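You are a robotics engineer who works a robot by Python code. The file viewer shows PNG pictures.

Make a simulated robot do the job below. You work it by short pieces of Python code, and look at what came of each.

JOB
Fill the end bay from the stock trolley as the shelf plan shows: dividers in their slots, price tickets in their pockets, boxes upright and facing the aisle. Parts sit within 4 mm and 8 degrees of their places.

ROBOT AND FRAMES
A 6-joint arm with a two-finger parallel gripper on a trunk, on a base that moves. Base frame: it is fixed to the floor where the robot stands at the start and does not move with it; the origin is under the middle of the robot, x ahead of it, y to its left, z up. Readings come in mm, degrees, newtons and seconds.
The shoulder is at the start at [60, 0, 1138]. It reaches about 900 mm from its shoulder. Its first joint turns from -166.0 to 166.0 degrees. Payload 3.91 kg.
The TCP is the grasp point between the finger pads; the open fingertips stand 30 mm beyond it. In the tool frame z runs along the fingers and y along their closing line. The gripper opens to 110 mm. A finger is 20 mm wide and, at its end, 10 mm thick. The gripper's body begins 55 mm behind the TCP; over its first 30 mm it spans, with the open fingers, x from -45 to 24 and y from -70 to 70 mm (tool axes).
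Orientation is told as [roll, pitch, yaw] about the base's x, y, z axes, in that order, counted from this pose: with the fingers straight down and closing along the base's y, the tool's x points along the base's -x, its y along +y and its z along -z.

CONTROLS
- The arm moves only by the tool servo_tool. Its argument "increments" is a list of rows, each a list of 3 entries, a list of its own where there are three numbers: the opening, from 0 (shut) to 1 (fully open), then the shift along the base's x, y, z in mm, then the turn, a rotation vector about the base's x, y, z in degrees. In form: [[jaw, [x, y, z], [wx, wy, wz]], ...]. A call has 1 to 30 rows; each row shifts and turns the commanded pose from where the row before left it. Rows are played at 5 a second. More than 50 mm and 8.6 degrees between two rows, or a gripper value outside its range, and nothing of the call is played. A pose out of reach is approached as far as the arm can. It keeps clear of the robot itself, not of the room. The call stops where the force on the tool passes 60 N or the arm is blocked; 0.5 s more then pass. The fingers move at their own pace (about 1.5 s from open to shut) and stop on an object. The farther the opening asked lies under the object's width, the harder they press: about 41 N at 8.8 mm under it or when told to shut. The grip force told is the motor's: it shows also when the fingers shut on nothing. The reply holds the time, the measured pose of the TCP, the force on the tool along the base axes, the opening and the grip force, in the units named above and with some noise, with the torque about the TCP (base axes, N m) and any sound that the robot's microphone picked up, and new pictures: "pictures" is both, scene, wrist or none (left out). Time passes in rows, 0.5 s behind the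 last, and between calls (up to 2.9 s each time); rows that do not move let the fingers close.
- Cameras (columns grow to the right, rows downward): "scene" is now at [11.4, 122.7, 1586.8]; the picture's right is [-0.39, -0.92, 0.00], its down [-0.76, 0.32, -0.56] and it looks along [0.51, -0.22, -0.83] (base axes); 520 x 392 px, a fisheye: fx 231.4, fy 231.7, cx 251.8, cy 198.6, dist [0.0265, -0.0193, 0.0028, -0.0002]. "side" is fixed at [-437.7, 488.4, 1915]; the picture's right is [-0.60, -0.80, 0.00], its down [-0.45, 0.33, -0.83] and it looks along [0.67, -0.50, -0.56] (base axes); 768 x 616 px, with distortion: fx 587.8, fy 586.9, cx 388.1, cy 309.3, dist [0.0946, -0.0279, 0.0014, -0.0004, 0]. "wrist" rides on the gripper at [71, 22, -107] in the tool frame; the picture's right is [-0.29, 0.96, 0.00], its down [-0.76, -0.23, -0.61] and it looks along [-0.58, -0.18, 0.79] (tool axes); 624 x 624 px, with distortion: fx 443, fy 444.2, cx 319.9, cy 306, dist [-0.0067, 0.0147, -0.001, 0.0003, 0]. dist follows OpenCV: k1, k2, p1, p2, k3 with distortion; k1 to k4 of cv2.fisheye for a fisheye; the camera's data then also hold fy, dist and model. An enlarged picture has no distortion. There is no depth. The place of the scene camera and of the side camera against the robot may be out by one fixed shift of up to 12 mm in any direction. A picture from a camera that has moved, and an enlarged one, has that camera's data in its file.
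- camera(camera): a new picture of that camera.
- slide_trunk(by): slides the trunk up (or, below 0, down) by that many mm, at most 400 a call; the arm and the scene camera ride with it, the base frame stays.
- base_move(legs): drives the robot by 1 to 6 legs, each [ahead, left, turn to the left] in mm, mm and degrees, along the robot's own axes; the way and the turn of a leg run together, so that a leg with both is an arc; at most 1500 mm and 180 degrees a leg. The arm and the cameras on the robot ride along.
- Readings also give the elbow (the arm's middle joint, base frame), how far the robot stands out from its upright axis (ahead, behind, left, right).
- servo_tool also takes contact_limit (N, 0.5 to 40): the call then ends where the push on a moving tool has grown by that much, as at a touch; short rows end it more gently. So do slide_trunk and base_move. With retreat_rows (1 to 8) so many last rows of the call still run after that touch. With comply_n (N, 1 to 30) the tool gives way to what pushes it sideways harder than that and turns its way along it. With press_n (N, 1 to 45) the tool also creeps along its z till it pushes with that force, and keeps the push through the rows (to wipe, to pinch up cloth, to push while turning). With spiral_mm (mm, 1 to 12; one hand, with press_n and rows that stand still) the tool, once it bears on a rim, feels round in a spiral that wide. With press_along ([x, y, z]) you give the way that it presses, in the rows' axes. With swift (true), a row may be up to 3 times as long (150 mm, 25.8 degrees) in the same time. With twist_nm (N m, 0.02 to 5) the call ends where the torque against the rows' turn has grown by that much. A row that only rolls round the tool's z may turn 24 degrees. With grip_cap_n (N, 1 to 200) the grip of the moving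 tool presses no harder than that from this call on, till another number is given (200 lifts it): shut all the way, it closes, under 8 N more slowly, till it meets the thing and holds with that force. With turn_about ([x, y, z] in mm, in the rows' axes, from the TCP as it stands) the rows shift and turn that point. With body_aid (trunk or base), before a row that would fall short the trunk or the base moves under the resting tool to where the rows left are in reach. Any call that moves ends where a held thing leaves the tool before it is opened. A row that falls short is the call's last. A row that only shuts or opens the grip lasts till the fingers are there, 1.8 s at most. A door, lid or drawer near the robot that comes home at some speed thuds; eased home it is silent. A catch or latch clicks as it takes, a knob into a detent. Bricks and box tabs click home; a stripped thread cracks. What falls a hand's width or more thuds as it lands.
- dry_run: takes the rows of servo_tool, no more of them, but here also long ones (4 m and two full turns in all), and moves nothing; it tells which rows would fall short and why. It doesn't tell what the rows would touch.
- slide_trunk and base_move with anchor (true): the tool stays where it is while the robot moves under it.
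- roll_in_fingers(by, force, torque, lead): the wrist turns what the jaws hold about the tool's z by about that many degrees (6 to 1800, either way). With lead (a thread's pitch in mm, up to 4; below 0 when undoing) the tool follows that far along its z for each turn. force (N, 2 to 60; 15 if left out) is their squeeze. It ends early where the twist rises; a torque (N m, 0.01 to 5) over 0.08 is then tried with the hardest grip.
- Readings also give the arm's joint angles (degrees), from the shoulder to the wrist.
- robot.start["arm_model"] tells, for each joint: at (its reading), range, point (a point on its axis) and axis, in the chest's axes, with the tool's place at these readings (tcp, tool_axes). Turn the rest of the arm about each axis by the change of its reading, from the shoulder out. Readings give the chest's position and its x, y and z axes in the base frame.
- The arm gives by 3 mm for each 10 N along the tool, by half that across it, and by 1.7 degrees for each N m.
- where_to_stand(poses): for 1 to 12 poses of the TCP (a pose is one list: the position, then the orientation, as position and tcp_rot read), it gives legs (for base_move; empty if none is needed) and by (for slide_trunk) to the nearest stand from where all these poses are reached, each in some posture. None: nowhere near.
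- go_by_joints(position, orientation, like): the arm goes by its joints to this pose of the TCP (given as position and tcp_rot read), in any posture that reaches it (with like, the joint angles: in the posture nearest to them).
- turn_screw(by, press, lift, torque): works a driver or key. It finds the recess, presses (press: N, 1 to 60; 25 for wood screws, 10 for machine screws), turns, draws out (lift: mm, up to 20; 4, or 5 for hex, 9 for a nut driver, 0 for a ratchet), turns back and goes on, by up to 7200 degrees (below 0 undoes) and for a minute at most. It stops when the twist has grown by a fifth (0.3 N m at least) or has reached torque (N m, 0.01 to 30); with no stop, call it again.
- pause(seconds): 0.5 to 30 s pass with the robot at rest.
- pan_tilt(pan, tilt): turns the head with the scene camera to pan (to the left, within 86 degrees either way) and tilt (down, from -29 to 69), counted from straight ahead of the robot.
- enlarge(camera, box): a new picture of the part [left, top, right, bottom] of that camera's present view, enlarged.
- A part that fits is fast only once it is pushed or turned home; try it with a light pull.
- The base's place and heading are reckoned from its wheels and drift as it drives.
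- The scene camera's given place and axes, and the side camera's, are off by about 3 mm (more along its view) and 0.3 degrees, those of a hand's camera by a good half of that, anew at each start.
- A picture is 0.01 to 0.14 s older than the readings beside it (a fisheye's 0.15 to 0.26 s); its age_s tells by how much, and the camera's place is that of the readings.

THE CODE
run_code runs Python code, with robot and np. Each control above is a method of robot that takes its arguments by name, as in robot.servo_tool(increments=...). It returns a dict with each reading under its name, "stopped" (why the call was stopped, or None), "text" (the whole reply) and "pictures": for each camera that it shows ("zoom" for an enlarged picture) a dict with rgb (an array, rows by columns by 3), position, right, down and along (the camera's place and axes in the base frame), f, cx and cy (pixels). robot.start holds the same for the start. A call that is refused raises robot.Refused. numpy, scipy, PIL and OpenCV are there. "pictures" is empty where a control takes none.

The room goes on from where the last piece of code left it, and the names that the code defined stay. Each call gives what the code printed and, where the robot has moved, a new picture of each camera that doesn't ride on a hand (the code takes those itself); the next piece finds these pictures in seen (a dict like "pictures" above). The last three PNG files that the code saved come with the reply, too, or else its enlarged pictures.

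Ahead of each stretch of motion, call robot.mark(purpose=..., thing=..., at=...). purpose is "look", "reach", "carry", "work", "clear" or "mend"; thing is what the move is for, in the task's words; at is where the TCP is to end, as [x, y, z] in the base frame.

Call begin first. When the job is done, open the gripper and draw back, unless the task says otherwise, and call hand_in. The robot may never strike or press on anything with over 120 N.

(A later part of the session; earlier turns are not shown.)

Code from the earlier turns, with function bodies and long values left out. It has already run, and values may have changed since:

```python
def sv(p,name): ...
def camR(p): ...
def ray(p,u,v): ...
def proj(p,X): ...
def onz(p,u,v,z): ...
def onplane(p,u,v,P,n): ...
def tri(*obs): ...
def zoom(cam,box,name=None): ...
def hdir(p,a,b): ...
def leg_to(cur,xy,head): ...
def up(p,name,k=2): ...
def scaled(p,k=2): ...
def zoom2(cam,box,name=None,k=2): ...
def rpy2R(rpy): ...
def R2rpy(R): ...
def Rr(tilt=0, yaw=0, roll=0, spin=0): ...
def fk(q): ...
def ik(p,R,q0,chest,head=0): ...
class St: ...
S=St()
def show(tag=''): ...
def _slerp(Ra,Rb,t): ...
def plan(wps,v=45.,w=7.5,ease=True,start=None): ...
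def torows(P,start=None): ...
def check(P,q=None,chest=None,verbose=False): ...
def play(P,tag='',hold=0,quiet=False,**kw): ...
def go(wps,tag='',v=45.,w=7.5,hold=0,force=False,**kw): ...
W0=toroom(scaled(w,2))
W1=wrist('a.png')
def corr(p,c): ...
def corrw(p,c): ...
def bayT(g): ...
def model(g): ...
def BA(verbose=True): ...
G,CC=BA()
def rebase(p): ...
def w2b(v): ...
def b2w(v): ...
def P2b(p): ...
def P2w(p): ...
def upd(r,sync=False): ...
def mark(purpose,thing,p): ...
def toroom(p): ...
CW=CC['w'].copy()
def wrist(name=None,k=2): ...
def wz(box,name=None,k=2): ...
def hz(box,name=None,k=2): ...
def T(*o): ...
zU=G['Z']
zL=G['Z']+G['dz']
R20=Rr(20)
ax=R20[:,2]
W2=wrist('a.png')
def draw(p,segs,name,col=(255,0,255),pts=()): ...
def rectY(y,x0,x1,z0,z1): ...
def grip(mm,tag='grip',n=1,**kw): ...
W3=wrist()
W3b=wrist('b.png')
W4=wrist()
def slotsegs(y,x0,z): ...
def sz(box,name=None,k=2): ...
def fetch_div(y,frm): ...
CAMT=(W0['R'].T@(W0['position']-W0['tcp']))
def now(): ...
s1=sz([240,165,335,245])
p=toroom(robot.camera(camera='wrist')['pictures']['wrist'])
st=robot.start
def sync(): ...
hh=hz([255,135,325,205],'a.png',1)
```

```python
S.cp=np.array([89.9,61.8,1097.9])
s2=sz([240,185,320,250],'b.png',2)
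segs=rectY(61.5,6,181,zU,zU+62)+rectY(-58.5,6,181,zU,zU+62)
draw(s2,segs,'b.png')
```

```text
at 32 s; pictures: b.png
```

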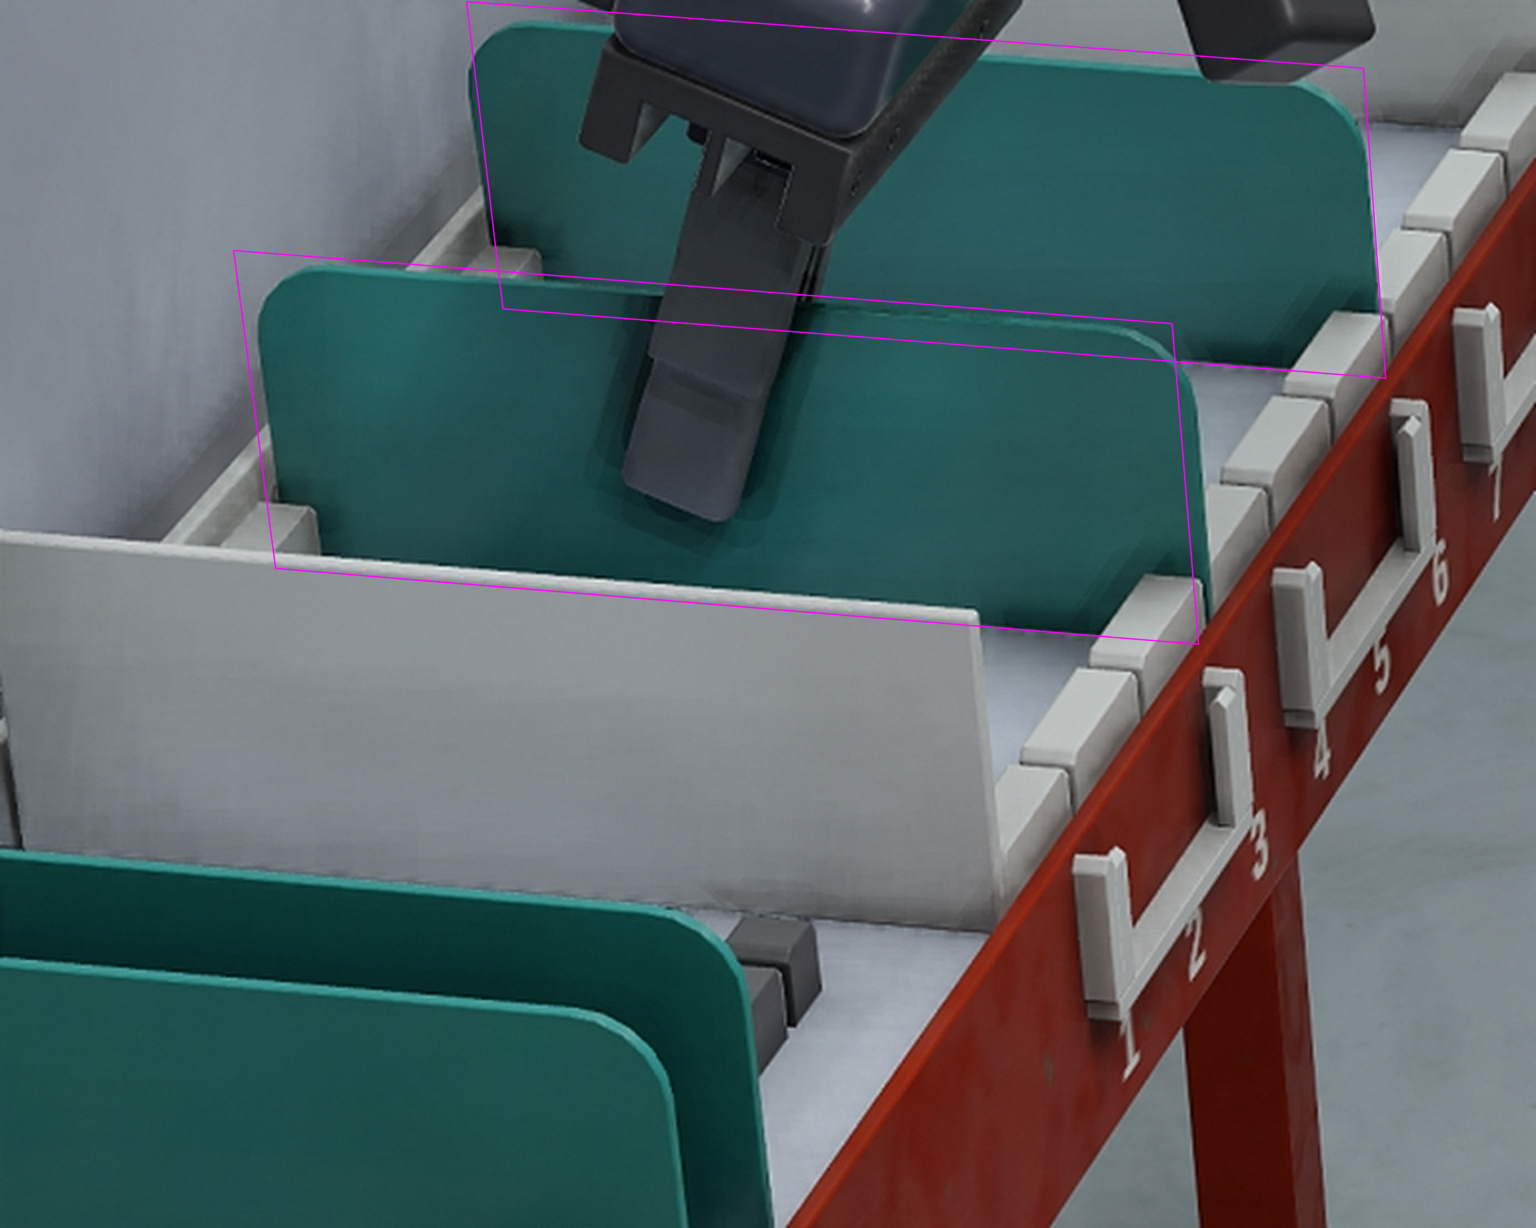

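```python
go([dict(p=[92.8,60,1100.5],v=5)],'trim',hold=1)
mark('clear','divider',[70,60,1170])
grip(18,'open')
s2=sz([240,185,320,250]); draw(s2,segs,'b.png')
gd=fetch_div(295.8,[dict(p=S.cp-ax*80,b=25,v=35)])
gp=S.p.copy()
dx,dz=G['dx'],G['dz']
tp=np.array([92.3+dx,-60,1100+dz])
mark('carry','divider to lower slot 6',tp)
go([dict(p=gd+[0,0,22],v=18,b=5),dict(p=gd+[0,0,45],b=20,v=30),dict(p=[-125,295.8,1150],b=50),dict(p=[-125,-60,1140])],'out')
def trunk(by,**kw):
    c0=S.chest.copy(); r=robot.slide_trunk(by=by,**kw); upd(r)
    if not kw.get('anchor'): S.cp=S.cp+[0,0,S.chest[2]-c0[2]]
    show('trunk'); return r
trunk(-295)
```

```text
trim t 32.3 p [  93.3   59.3 1101.4] dp [ 0.5 -0.7  0.9] dR [ 0.1 -0.  -0.1] F [-1.6  1.7  0.2] T [0.02, 0.02, -0.03] w 2.1 gf 41.4 q [ 2. 49. 54.  1. 57. -3.] chest [-614.5   89.7 1138.2] stop None ["joints allow a turn about the tool's z of: [170.0, -170.0]"]
open t 32.9 p [  92.9   57.7 1101.7] dp [ 0.1 -2.3  1.2] dR [ 0.1 -0.  -0.1] F [ 0.4  0.  -0.3] T [-0.0, 0.01, 0.02] w 18.0 gf 0.2 q [ 2. 49. 54.  1. 57. -3.] chest [-614.3   89.6 1138.3] stop None ['mean force: [-0.62, 0.49, 0.36]', "joints allow a turn about the tool's z of: [170.0, -170.0]"]
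down t 36.2 p [  91.5  294.3 1100.8] dp [-2.2 -1.5  0.8] dR [ 0.   0.  -0.1] F [ 0.6  0.1 -0.2] T [-0.01, -0.01, 0.0] w 18.0 gf 0.1 q [-21.  55.  43.  -7.  63.  22.] chest [-614.4   90.1 1138.4] stop None ["joints allow a turn about the tool's z of: [150.0, -190.0]"]
grip t 37.0 p [  92.2  296.  1100.6] dp [-1.5  0.2  0.6] dR [ 0.1 -0.  -0.1] F [0.7 4.1 0.6] T [0.15, -0.02, 0.01] w 2.0 gf 41.0 q [-21.  55.  42.  -7.  63.  22.] chest [-614.3   90.7 1138.3] stop None ['mean force: [-1.38, 1.43, -0.14]', "joints allow a turn about the tool's z of: [150.0, -190.0]"]
out t 41.3 p [-127.5  -60.8 1140.5] dp [-2.5 -0.8  0.5] dR [ 0.   0.  -0.1] F [-0.4  0.4 -0.3] T [-0.01, -0.04, 0.01] w 2.0 gf 41.1 q [ 22.  19.  94.  10.  49. -28.] chest [-614.1   88.4 1138.4] stop None ["joints allow a turn about the tool's z of: [200.0, -140.0]"]
trunk t 45.4 p [-128.7  -60.3  847.2] dp [-3.7 -0.3  3.4] dR [ 0.1 -0.1  0. ] F [-0.1  0.2 -0.6] T [0.0, 0.0, -0.01] w 2.0 gf 40.7 q [ 22.  19.  94.  10.  49. -28.] chest [-615.9   89.2  842.2] stop None []
at 45 s; pictures: scene, side, b.png
```

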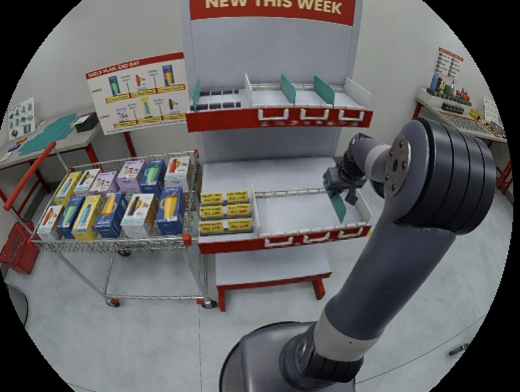

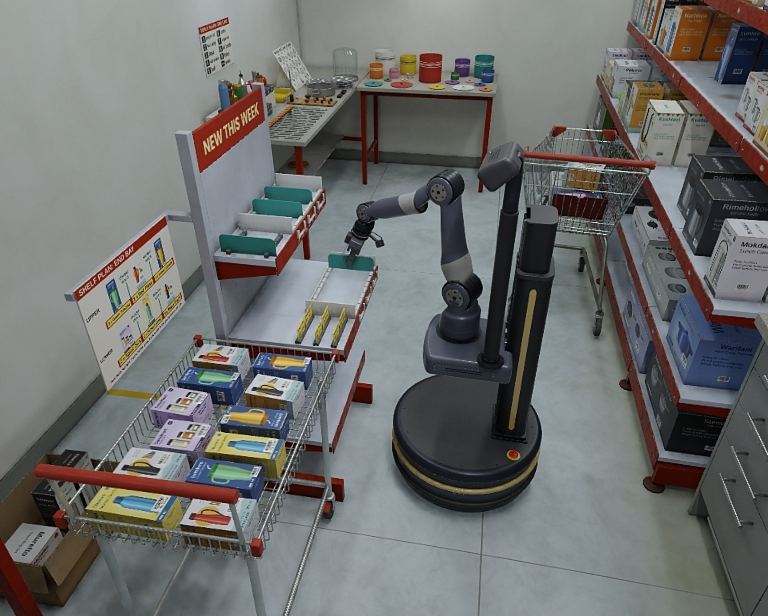

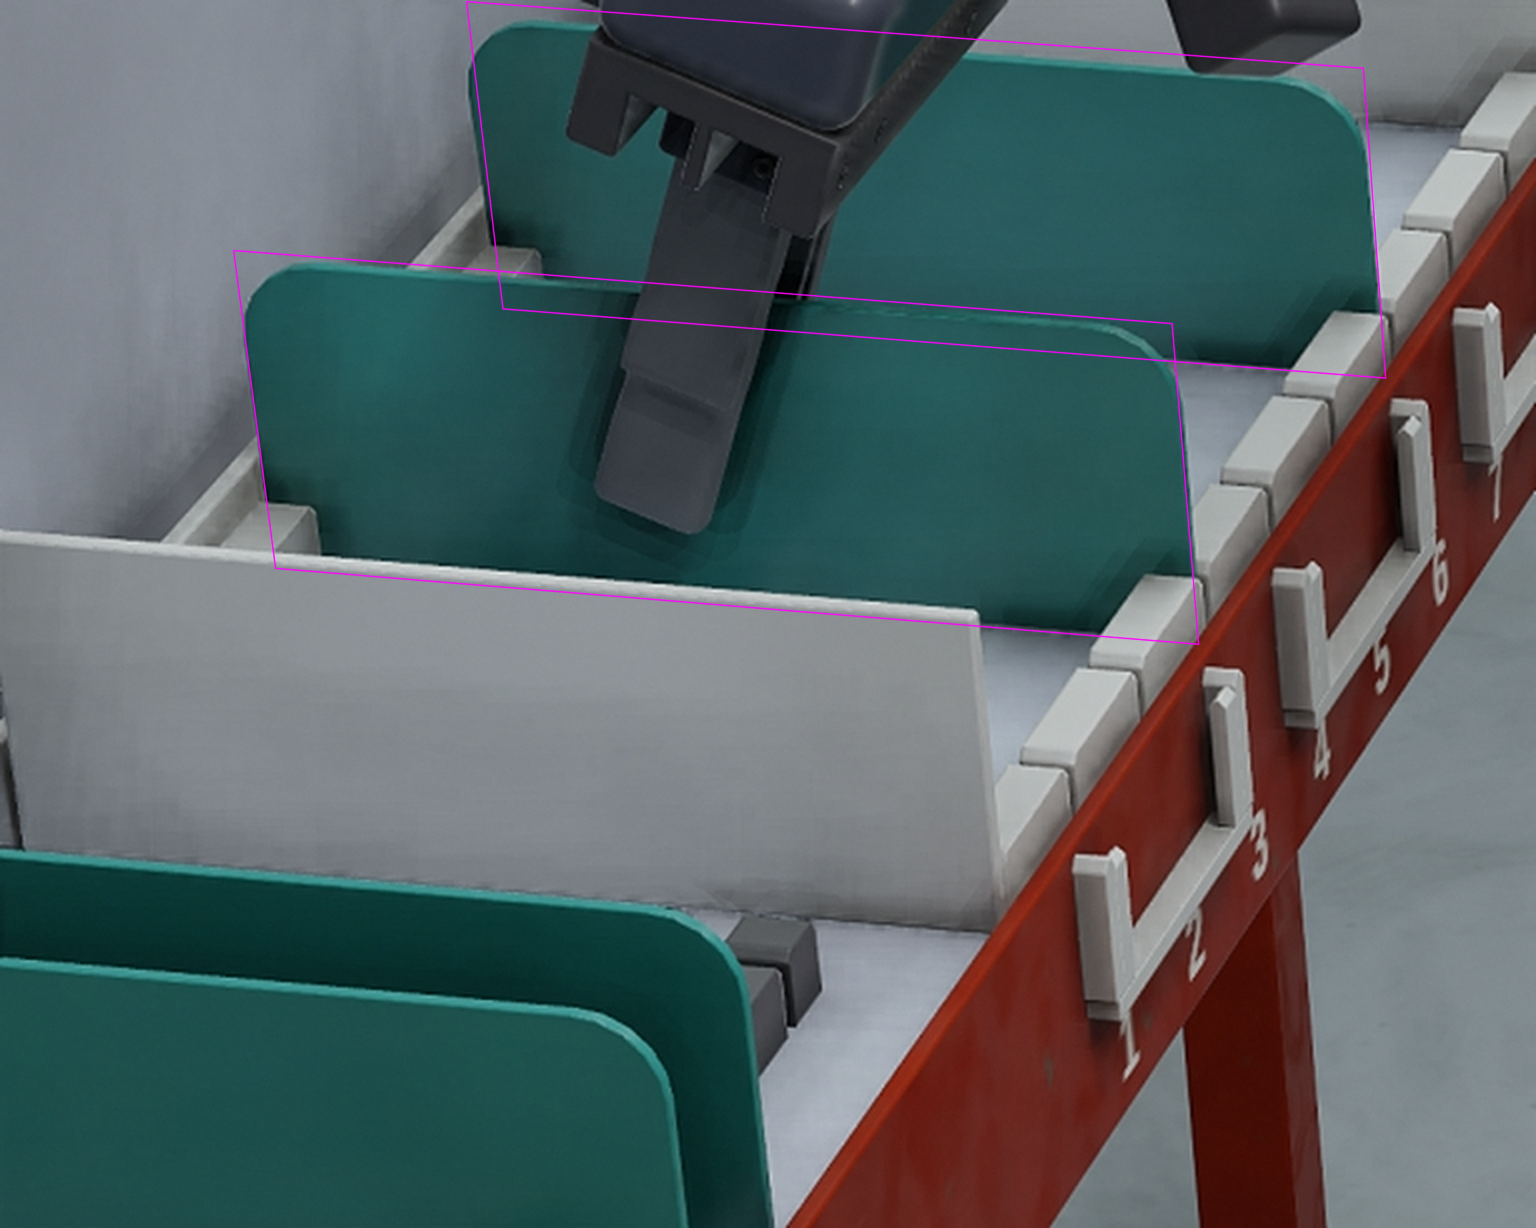

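```python
S.cp=S.cp+[-1.2,0,1.5]
go([dict(p=tp+[0,0,34],v=20,b=8),dict(p=tp+[0,0,25],v=10)],'hover',hold=1)
s1=sz([300,240,390,315],'b.png'); hh=hz([300,165,380,245],'a.png'); W5=wrist('c.png',1)
```

```text
hover t 46.7 p [-109.9  -60.2  816.7] dp [-3.  -0.2  0.6] dR [-0.1 -0.1 -0. ] F [ 0.  -0.4  0.1] T [-0.02, 0.02, 0.0] w 2.0 gf 41.1 q [ 21.  23.  94.  10.  45. -28.] chest [-615.9   89.2  842.2] stop None ["joints allow a turn about the tool's z of: [200.0, -140.0]"]
at 47 s; pictures: scene, side, b.png, a.png, c.png
```

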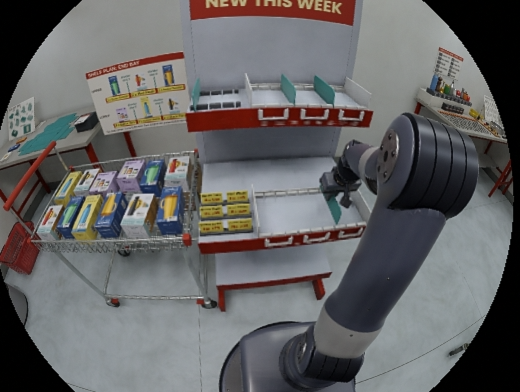

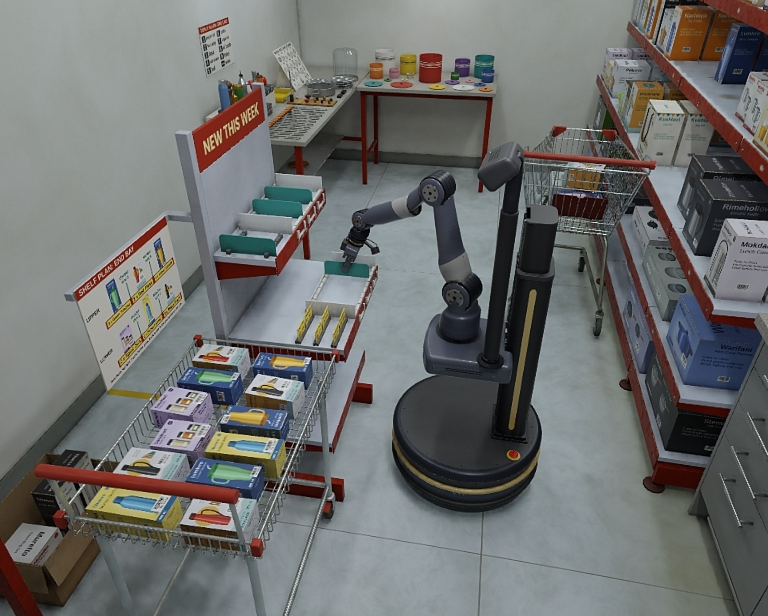

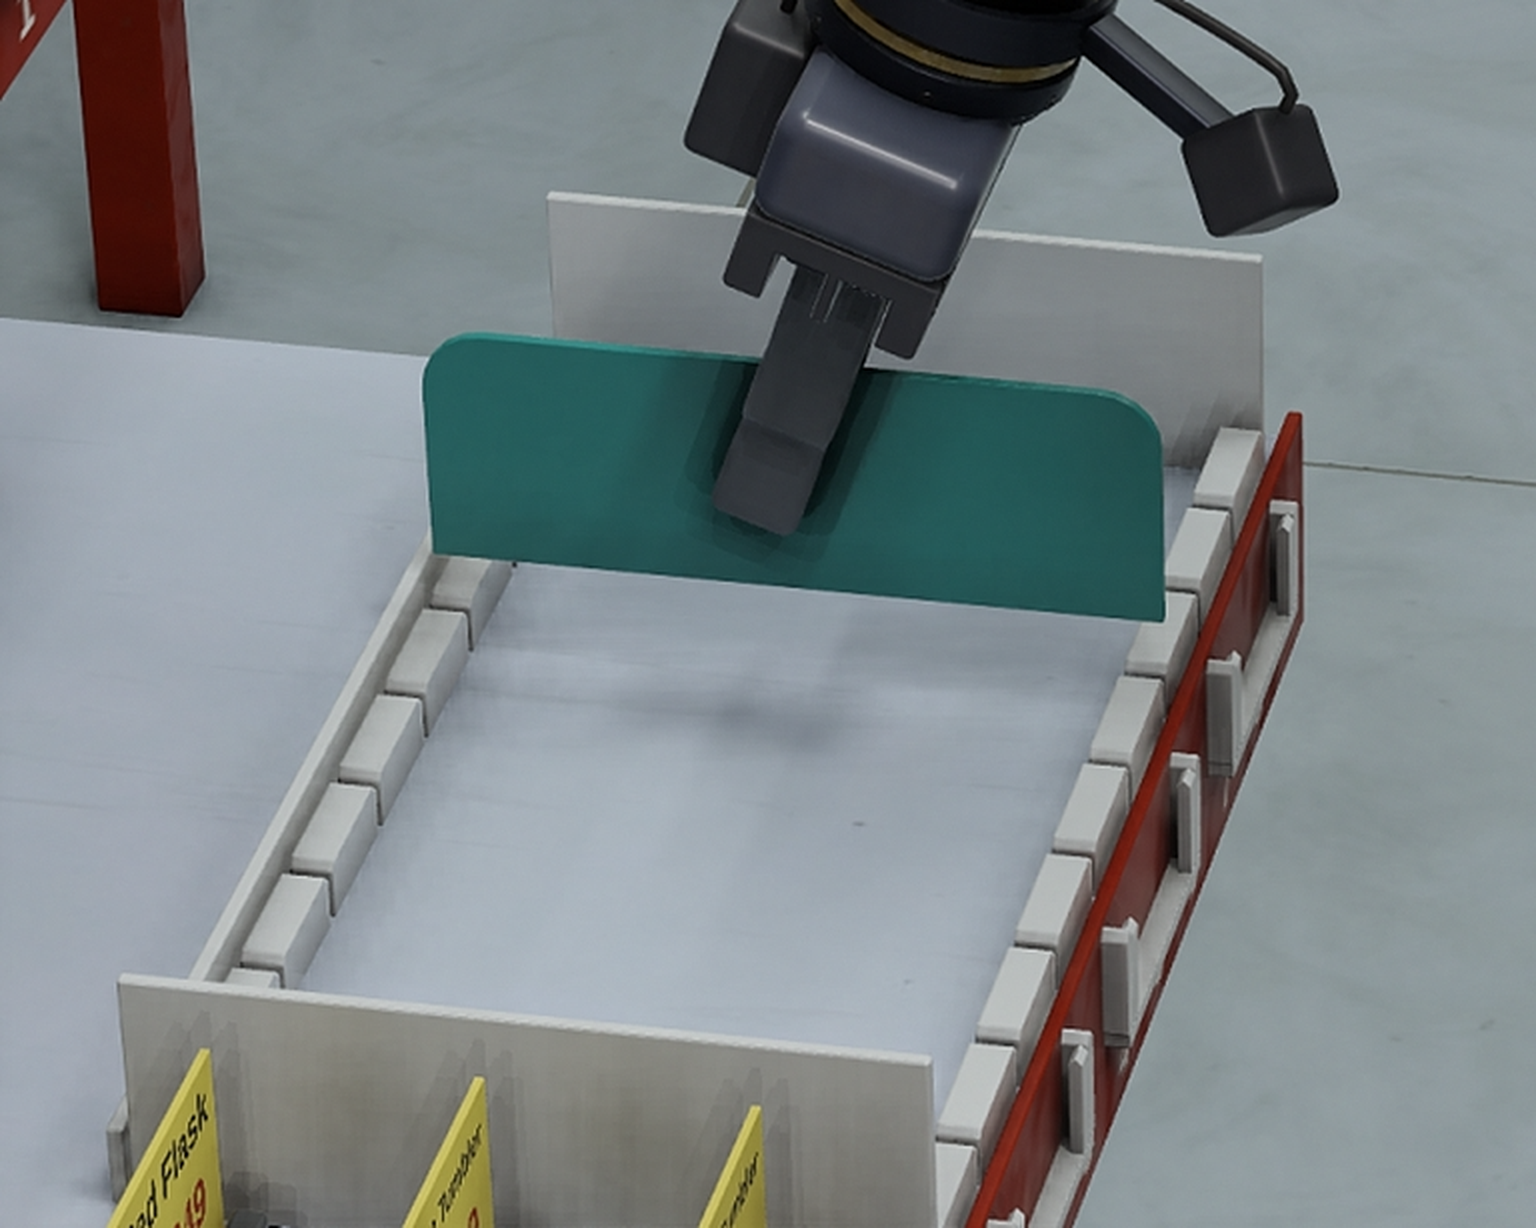

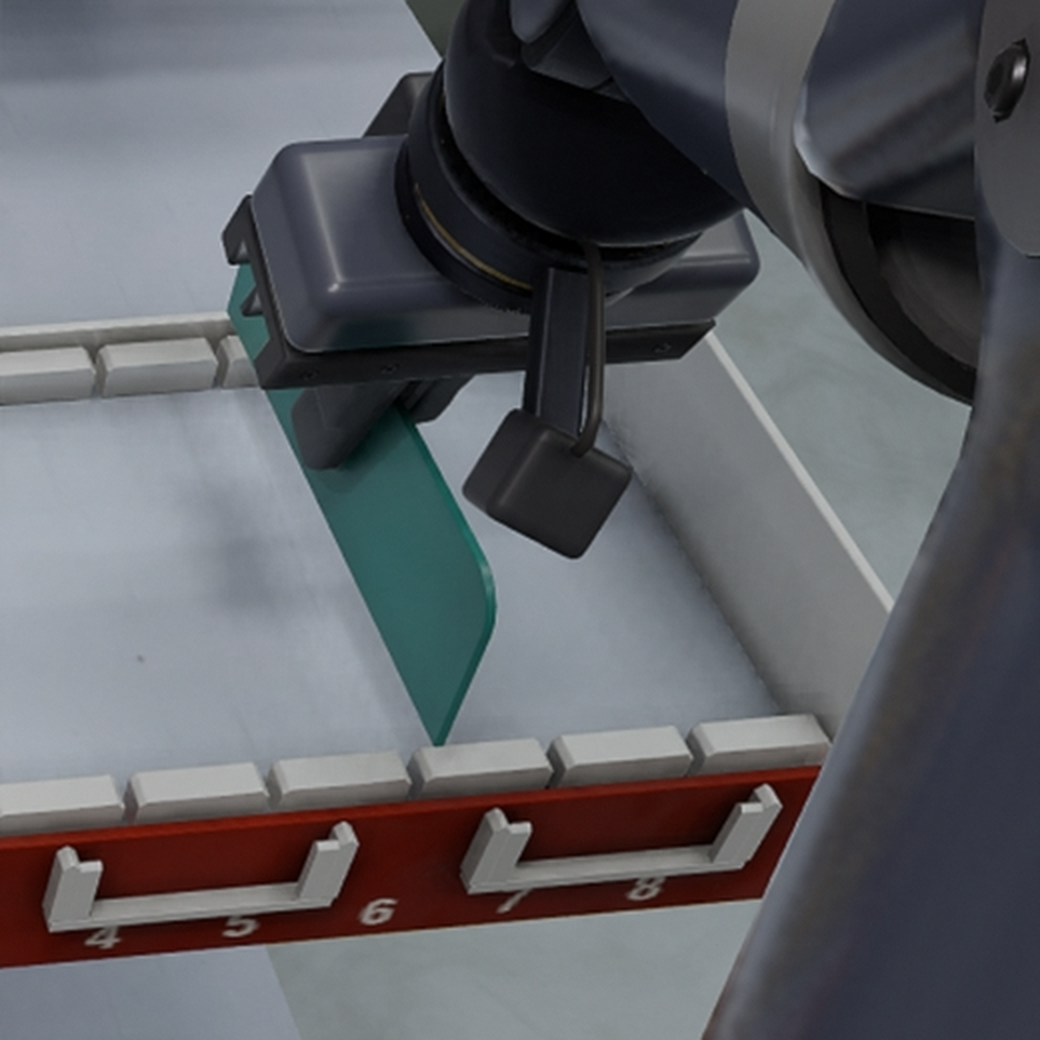

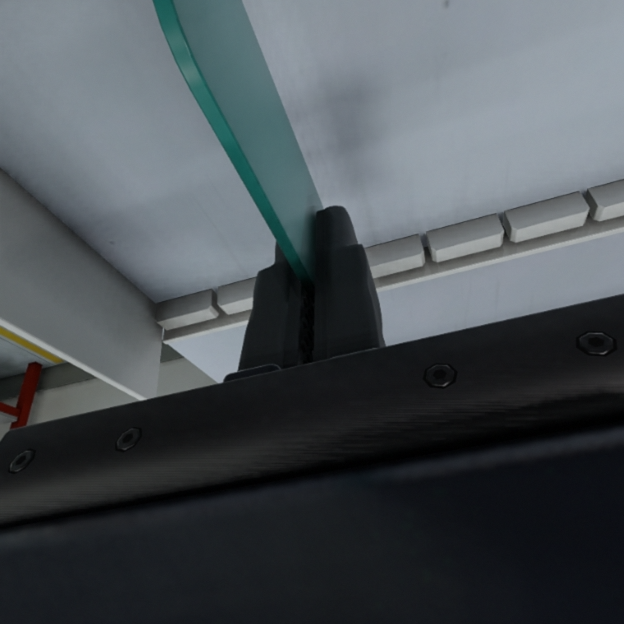

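```python
for uv in [(434,553),(1165,621)]: print('div corner',onplane(s1,*uv,[0,-58.7,0],[0,1,0])-[dx,0,zL])
print('wall top',onplane(s1,119,977,[0,181,0],[0,1,0])-[dx,0,zL],onplane(s1,931,1058,[0,181,0],[0,1,0])-[dx,0,zL])
for uv in [(471,651),(426,736),(380,824),(333,915)]: print('back teeth floor',onz(s1,*uv,zL)-[dx,0,zL])
for uv in [(418,233),(425,231),(497,212),(503,211),(580,190),(586,189),(210,289),(215,288)]: print('W5',onz(W5,*uv,zL)-[dx,0,zL])
print(T((s1,1165,621),(hh,436,745))[0]-[dx,0,zL], onplane(hh,439,745,[dx+4,0,0],[1,0,0])-[dx,0,zL], onplane(hh,410,797,[dx+4,0,0],[1,0,0])-[dx,0,zL])
```

```text
div corner [178.9 -58.7  28.2]
div corner [  3.6 -58.7  28.7]
wall top [180.5 181.   61.1] [  3.7 181.   61.7]
back teeth floor [172.5 -62.3   0. ]
back teeth floor [172.6 -22.9   0. ]
back teeth floor [172.7  16.7   0. ]
back teeth floor [172.6  56.5   0. ]
W5 [172.4 -21.7   0. ]
W5 [172.3 -18.    0. ]
W5 [172.4  18.9   0. ]
W5 [172.8  21.9   0. ]
W5 [172.4  58.8   0. ]
W5 [172.8  61.7   0. ]
W5 [ 173.2 -142.4    0. ]
W5 [ 173.5 -139.4    0. ]
[  3.6 -58.7  28.7] [  4.  -59.9  27.9] [  4.  -57.9   5.4]
at 47 s; pictures: none, as the robot has not moved
```

```python
c=S.cp.copy()
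go([dict(p=c+[2.5,0,-3],v=5,b=0),dict(p=c+[2.5,0,-29.5],v=5)],'insert',contact_limit=8)
s2=sz([300,240,390,315]); draw(s2,rectY(-58.5,dx+6,dx+181,zL,zL+60),'b.png')
```

```text
insert STOP t 48.9 p [-106.6  -60.6  789.9] dp [-2.2 -0.6  3.3] dR [-0.1 -0.2 -0.1] F [-0.6  0.5  1. ] T [-0.01, 0.02, 0.01] w 2.0 gf 40.9 q [ 20.  26.  95.  11.  40. -29.] chest [-615.9   89.2  842.2] stop stopped in row 8: the force on the tool changed by as much as was asked; the commanded pose now lies on the row's line, as far along as the tool got ["joints allow a turn about the tool's z of: [200.0, -140.0]", "stopped in row 8: the force on the tool changed by as much as was asked; the commanded pose now lies on the row's line, as far along as the tool got"]
at 49 s; pictures: scene, side, b.png
```

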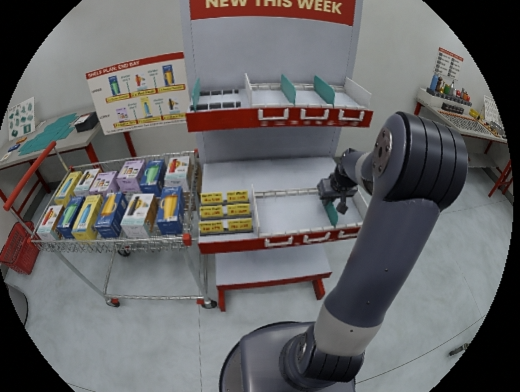

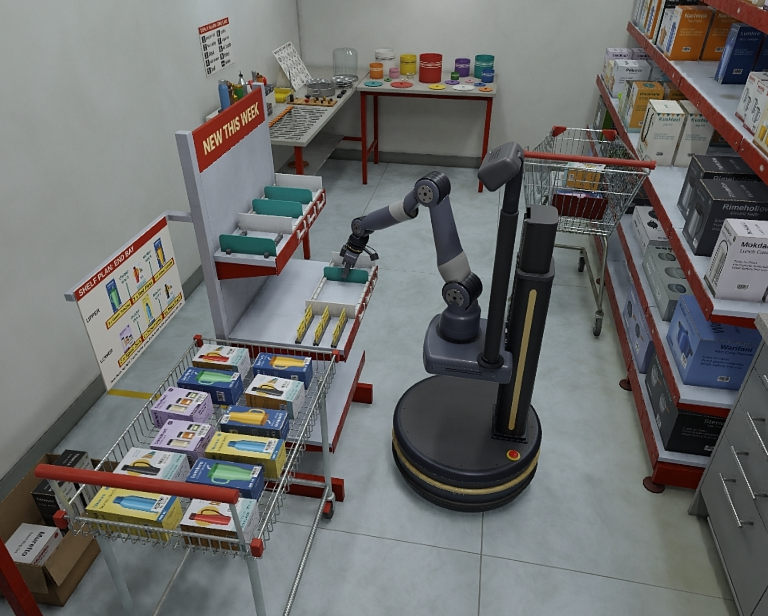

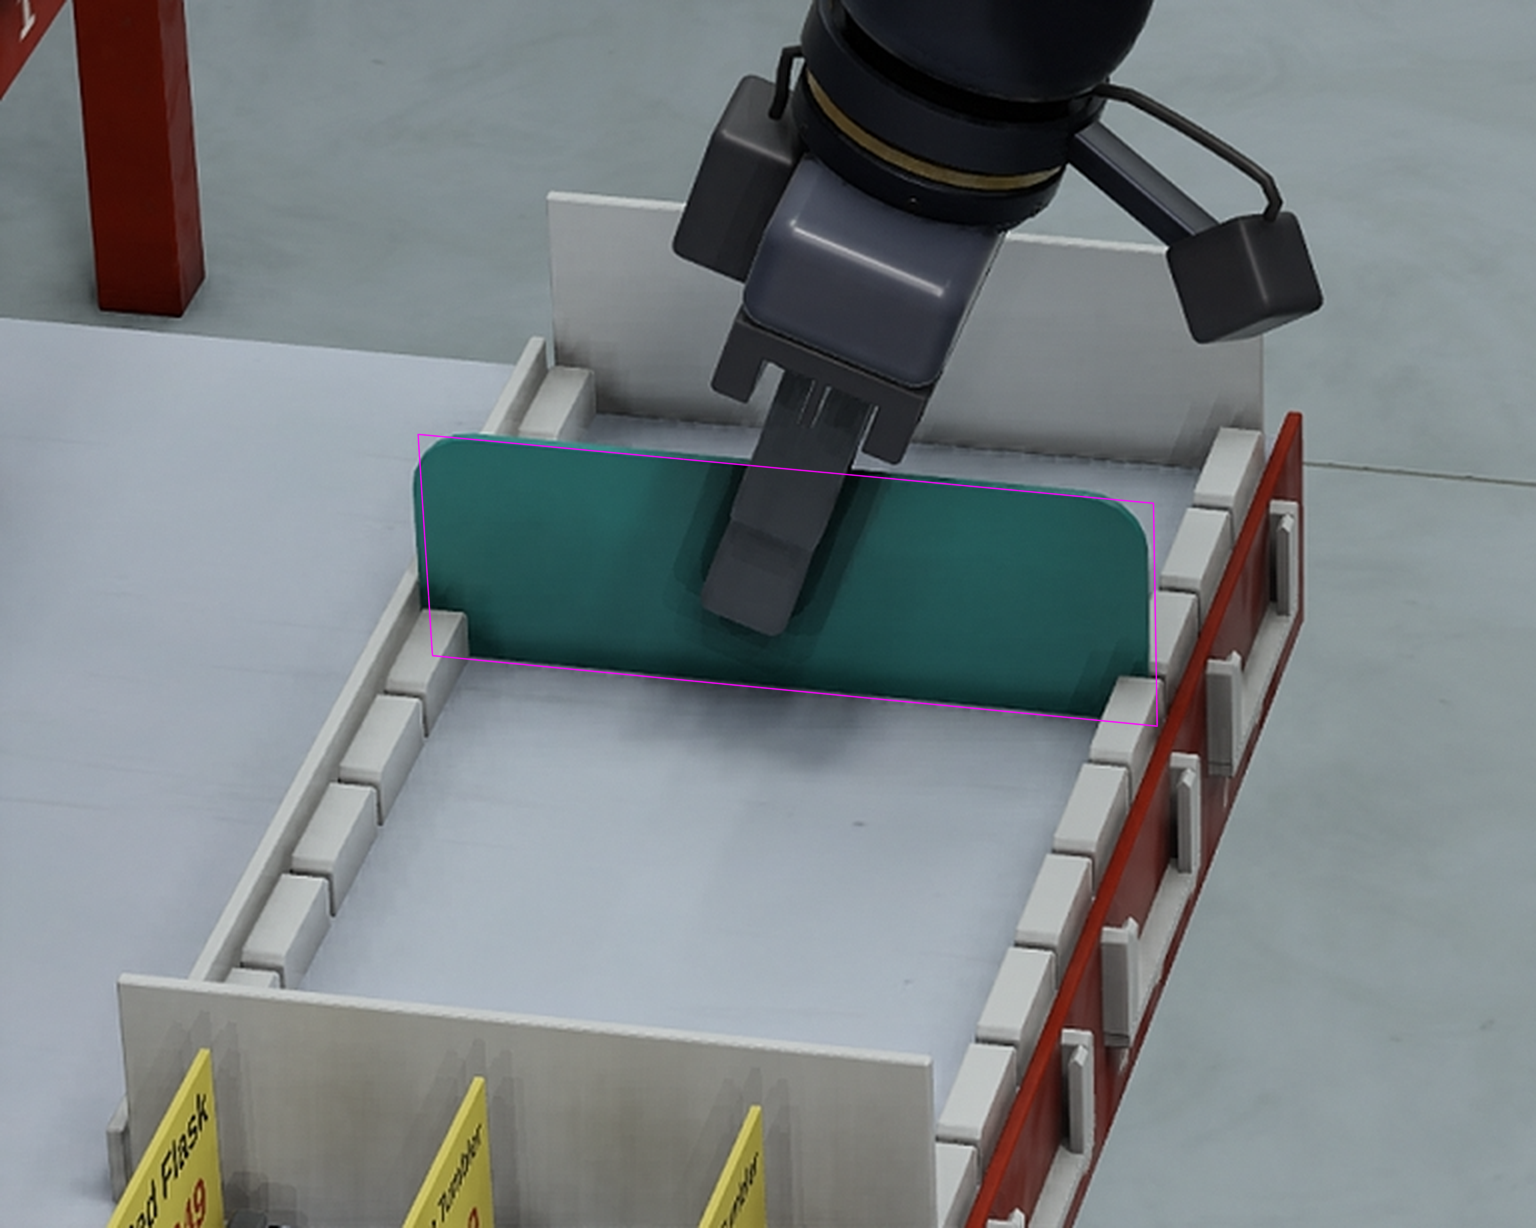

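```python
TL1=hz([110,140,200,245]); TL2=hz([35,145,135,250]); TK1=hz([190,175,275,255])
S.cp[:2]=[-104.4-1,-60]
mark('clear','divider',[-135,-60,870])
grip(18,'open')
go([dict(p=S.cp-ax*80,v=35)],'up')
mark('reach','divider',[93.7,332.4,1100])
trunk(295)
gd=fetch_div(332.6,[dict(p=[-90,200,1185],b=60)])
tp=np.array([93.5+dx,60.3,1100+dz])
mark('carry','divider to lower slot 3',tp)
go([dict(p=gd+[0,0,22],v=18,b=5),dict(p=gd+[0,0,45],b=20,v=30),dict(p=[-122,332,1150],b=50),dict(p=[-122,60,1140])],'out')
trunk(-295)
go([dict(p=tp+[0,0,34],v=20,b=8),dict(p=tp+[0,0,25],v=10)],'hover',hold=1)
s1=sz([295,255,385,330]); 
hh=hz([255,165,335,245]); 
hz_=zL+S.p[2]-789.9
sg=rectY(61.5,dx+6,dx+181,hz_,hz_+60)
draw(s1,sg,'b.png'); draw(hh,sg+[([dx+4,60,zL+5],[dx+4,60,zL+13])],'a.png')
```

```text
open t 49.5 p [-106.   -60.9  789.9] dp [-0.6 -0.9  0. ] dR [0.2 0.3 0.1] F [ 0.4  0.8 -0.4] T [0.01, 0.01, -0.01] w 18.0 gf 0.0 q [ 21.  26.  95.  11.  40. -29.] chest [-615.8   89.1  842.2] stop None ['mean force: [-0.07, -0.14, 0.74]', "joints allow a turn about the tool's z of: [200.0, -140.0]"]
up t 50.6 p [-134.6  -62.2  865.4] dp [-1.8 -2.2  0.3] dR [ 0.1 -0.   0. ] F [-0.4 -0.6  0.6] T [-0.01, -0.03, -0.02] w 18.0 gf 0.1 q [ 22.  17.  93.  10.  52. -28.] chest [-616.    89.2  842.2] stop None ["joints allow a turn about the tool's z of: [200.0, -140.0]"]
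trunk t 54.6 p [-133.4  -61.3 1159.5] dp [-0.6 -1.3  0.2] dR [0.1 0.2 0. ] F [-0.2  0.9  0.2] T [-0.04, -0.05, 0.02] w 18.0 gf 0.0 q [ 22.  17.  93.  10.  52. -28.] chest [-615.3   88.2 1136.4] stop None []
down t 58.7 p [  91.8  331.2 1100. ] dp [-1.9 -1.4  0. ] dR [0.3 0.2 0.4] F [0.4 0.8 0.1] T [-0.04, 0.04, 0.0] w 18.0 gf 0.0 q [-24.  58.  37.  -8.  66.  24.] chest [-612.6   90.3 1137.7] stop None ["joints allow a turn about the tool's z of: [140.0, -190.0]"]
grip t 59.4 p [  92.6  333.2 1100.2] dp [-1.1  0.6  0.2] dR [0.6 0.3 0.3] F [1.2 4.9 0.3] T [0.16, -0.03, -0.12] w 2.1 gf 41.1 q [-24.  58.  37.  -8.  66.  24.] chest [-612.4   90.8 1137.6] stop None ['mean force: [-0.97, 1.31, 0.22]', "joints allow a turn about the tool's z of: [140.0, -190.0]"]
out t 63.3 p [-120.9   62.6 1140.9] dp [1.1 2.6 0.9] dR [0.3 0.2 0.4] F [-1.   0.3 -1. ] T [0.01, -0.03, 0.03] w 1.8 gf 41.1 q [ 3. 16. 98.  2. 47. -6.] chest [-614.7   89.5 1137.7] stop None ["joints allow a turn about the tool's z of: [170.0, -160.0]"]
trunk t 67.3 p [-120.4   63.3  846.8] dp [ 1.6  3.3 -1.6] dR [0.2 0.2 0.4] F [ 0.6 -0.2  0.3] T [-0.0, 0.03, 0.01] w 1.8 gf 41.0 q [ 3. 16. 98.  2. 46. -6.] chest [-615.2   88.5  846.1] stop None []
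hover t 68.3 p [-103.4   64.4  814.3] dp [ 2.3  4.1 -1.8] dR [0.3 0.2 0.4] F [0.4 0.9 0.6] T [-0.04, 0.02, 0.0] w 1.8 gf 41.2 q [ 3. 21. 98.  2. 42. -6.] chest [-615.2   88.5  846.1] stop None ["joints allow a turn about the tool's z of: [170.0, -160.0]"]
at 68 s; pictures: scene, side, b.png, a.png
```

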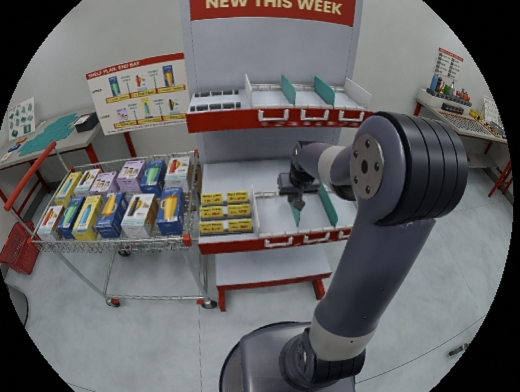

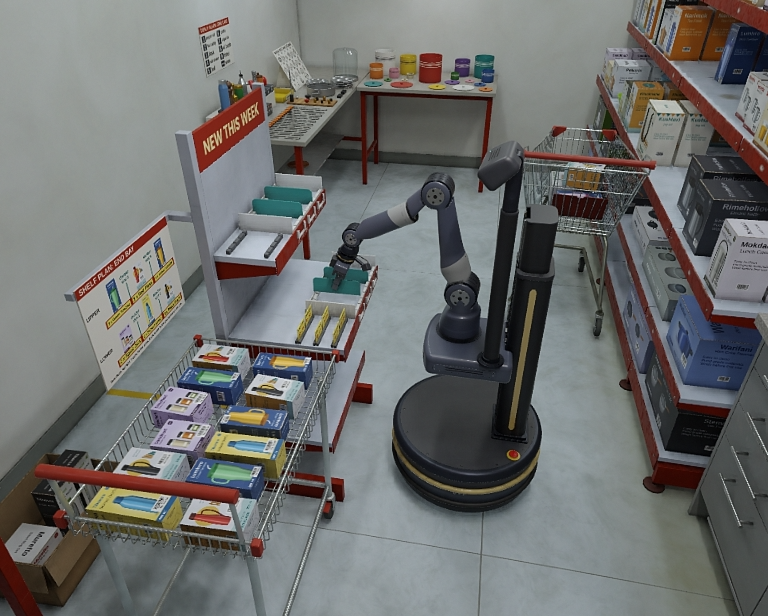

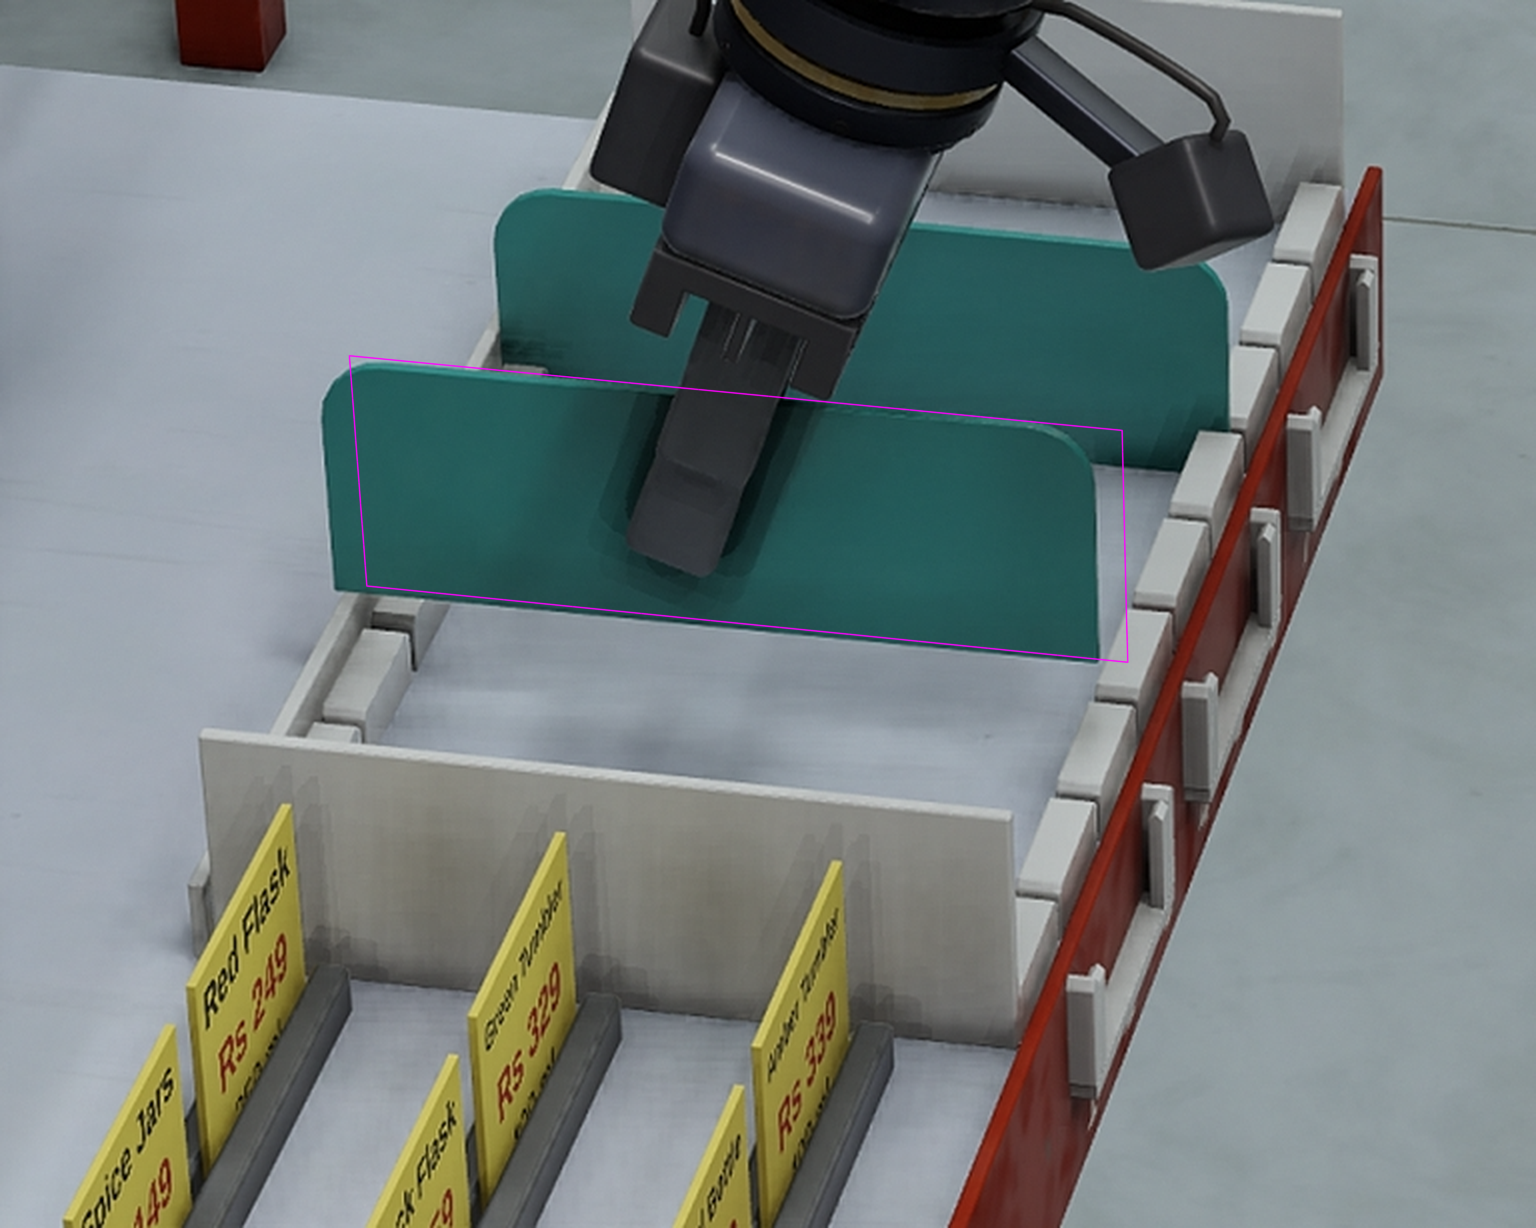

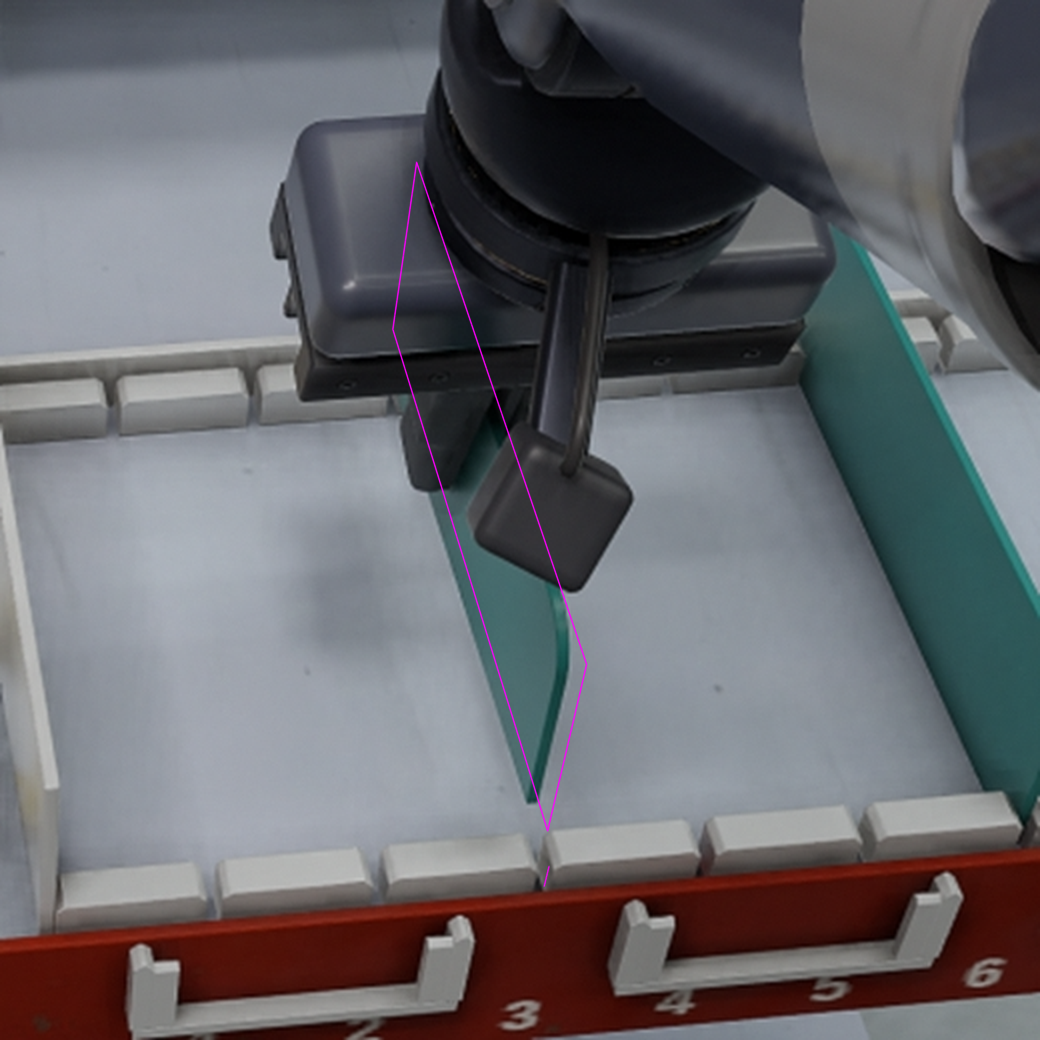

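```python
X,e=T((s1,1099,661),(hh,527,802)); print(X-[dx,0,zL],e)
print(onz(s1,335,589,X[2])-[dx,0,zL]); print(onplane(hh,541,889,[dx+4,0,0],[1,0,0])-[dx,0,zL])
W6=wrist('c.png',2)
print(now()[0])
```

```text
[11.9 65.3 27. ] [0.7, 0.7]
[186.2  68.   27. ]
[ 4.  60.5  3.8]
[-103.2   65.9  813.5]
at 68 s; pictures: c.png
```

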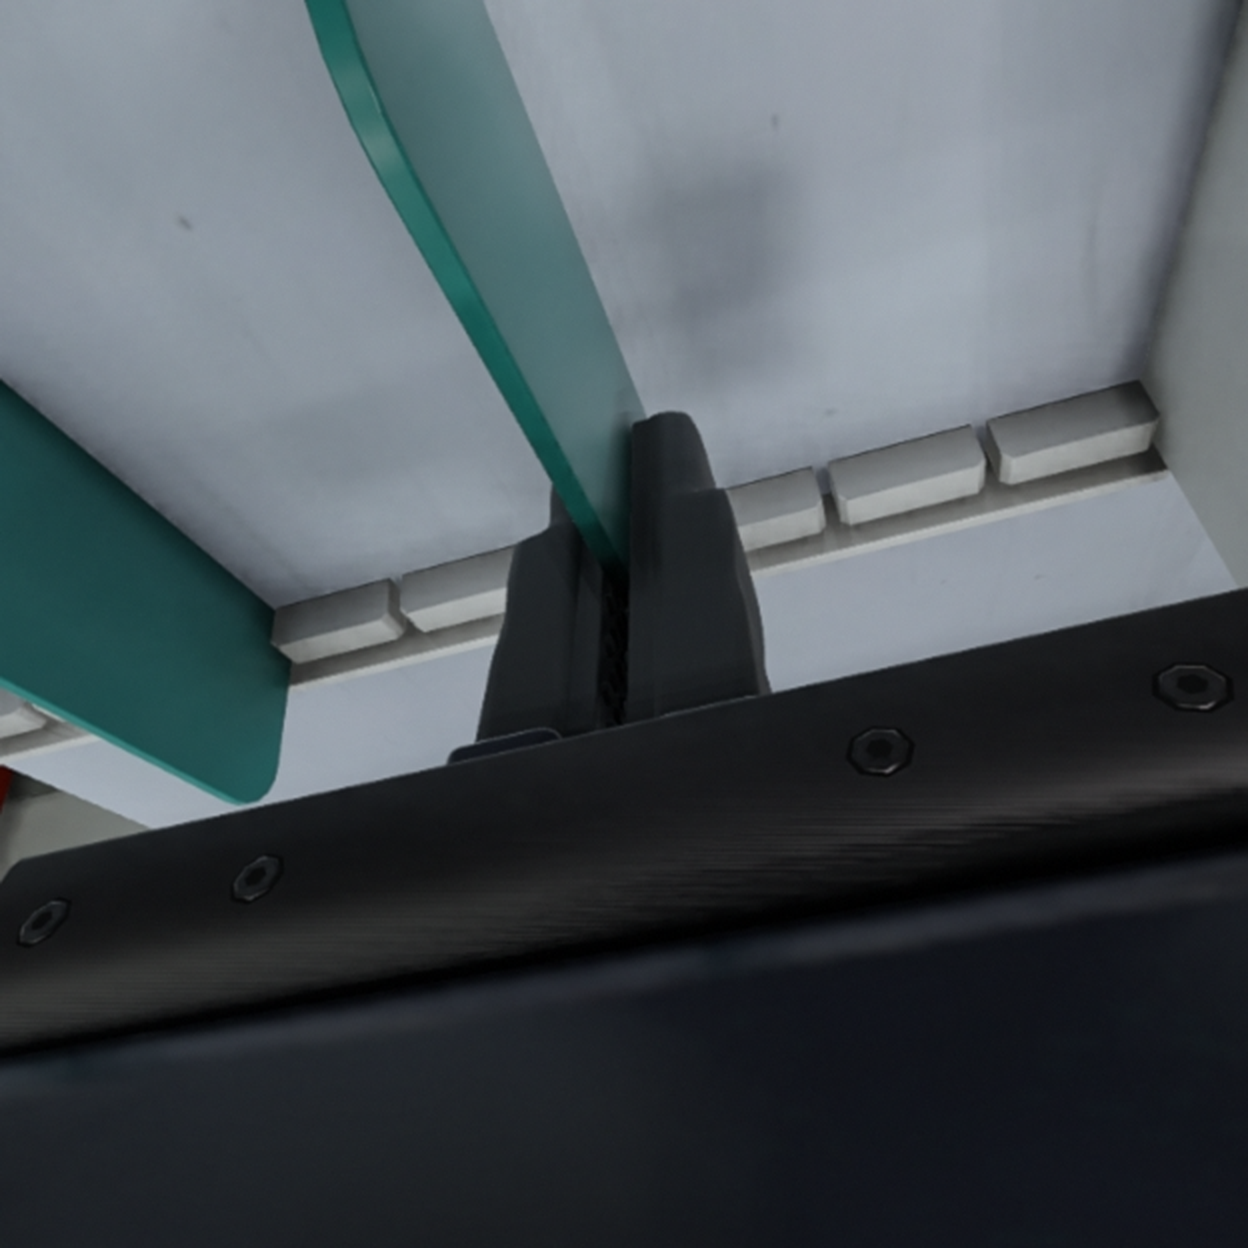

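```python
S.cp=S.p.copy(); S.cR=S.R.copy(); c=S.cp.copy()
go([dict(p=c+[-5.2,-4.3,-2],R=R20,v=5,b=0),dict(p=c+[-5.2,-4.3,-28],v=5)],'insert',contact_limit=8)
s2=sz([295,255,385,330]); draw(s2,rectY(61.5,dx+6,dx+181,zL,zL+60),'b.png')
```

```text
insert STOP t 70.7 p [-111.1   59.8  789.5] dp [-2.5 -0.3  3.2] dR [ 0.1  0.2 -0.2] F [-0.8  2.   2. ] T [0.07, 0.01, 0.02] w 1.8 gf 40.7 q [  4.  23. 101.   3.  37.  -6.] chest [-615.3   88.6  846.1] stop stopped in row 8: the force on the tool changed by as much as was asked; the commanded pose now lies on the row's line, as far along as the tool got ["joints allow a turn about the tool's z of: [170.0, -160.0]", "stopped in row 8: the force on the tool changed by as much as was asked; the commanded pose now lies on the row's line, as far along as the tool got"]
at 71 s; pictures: scene, side, b.png
```

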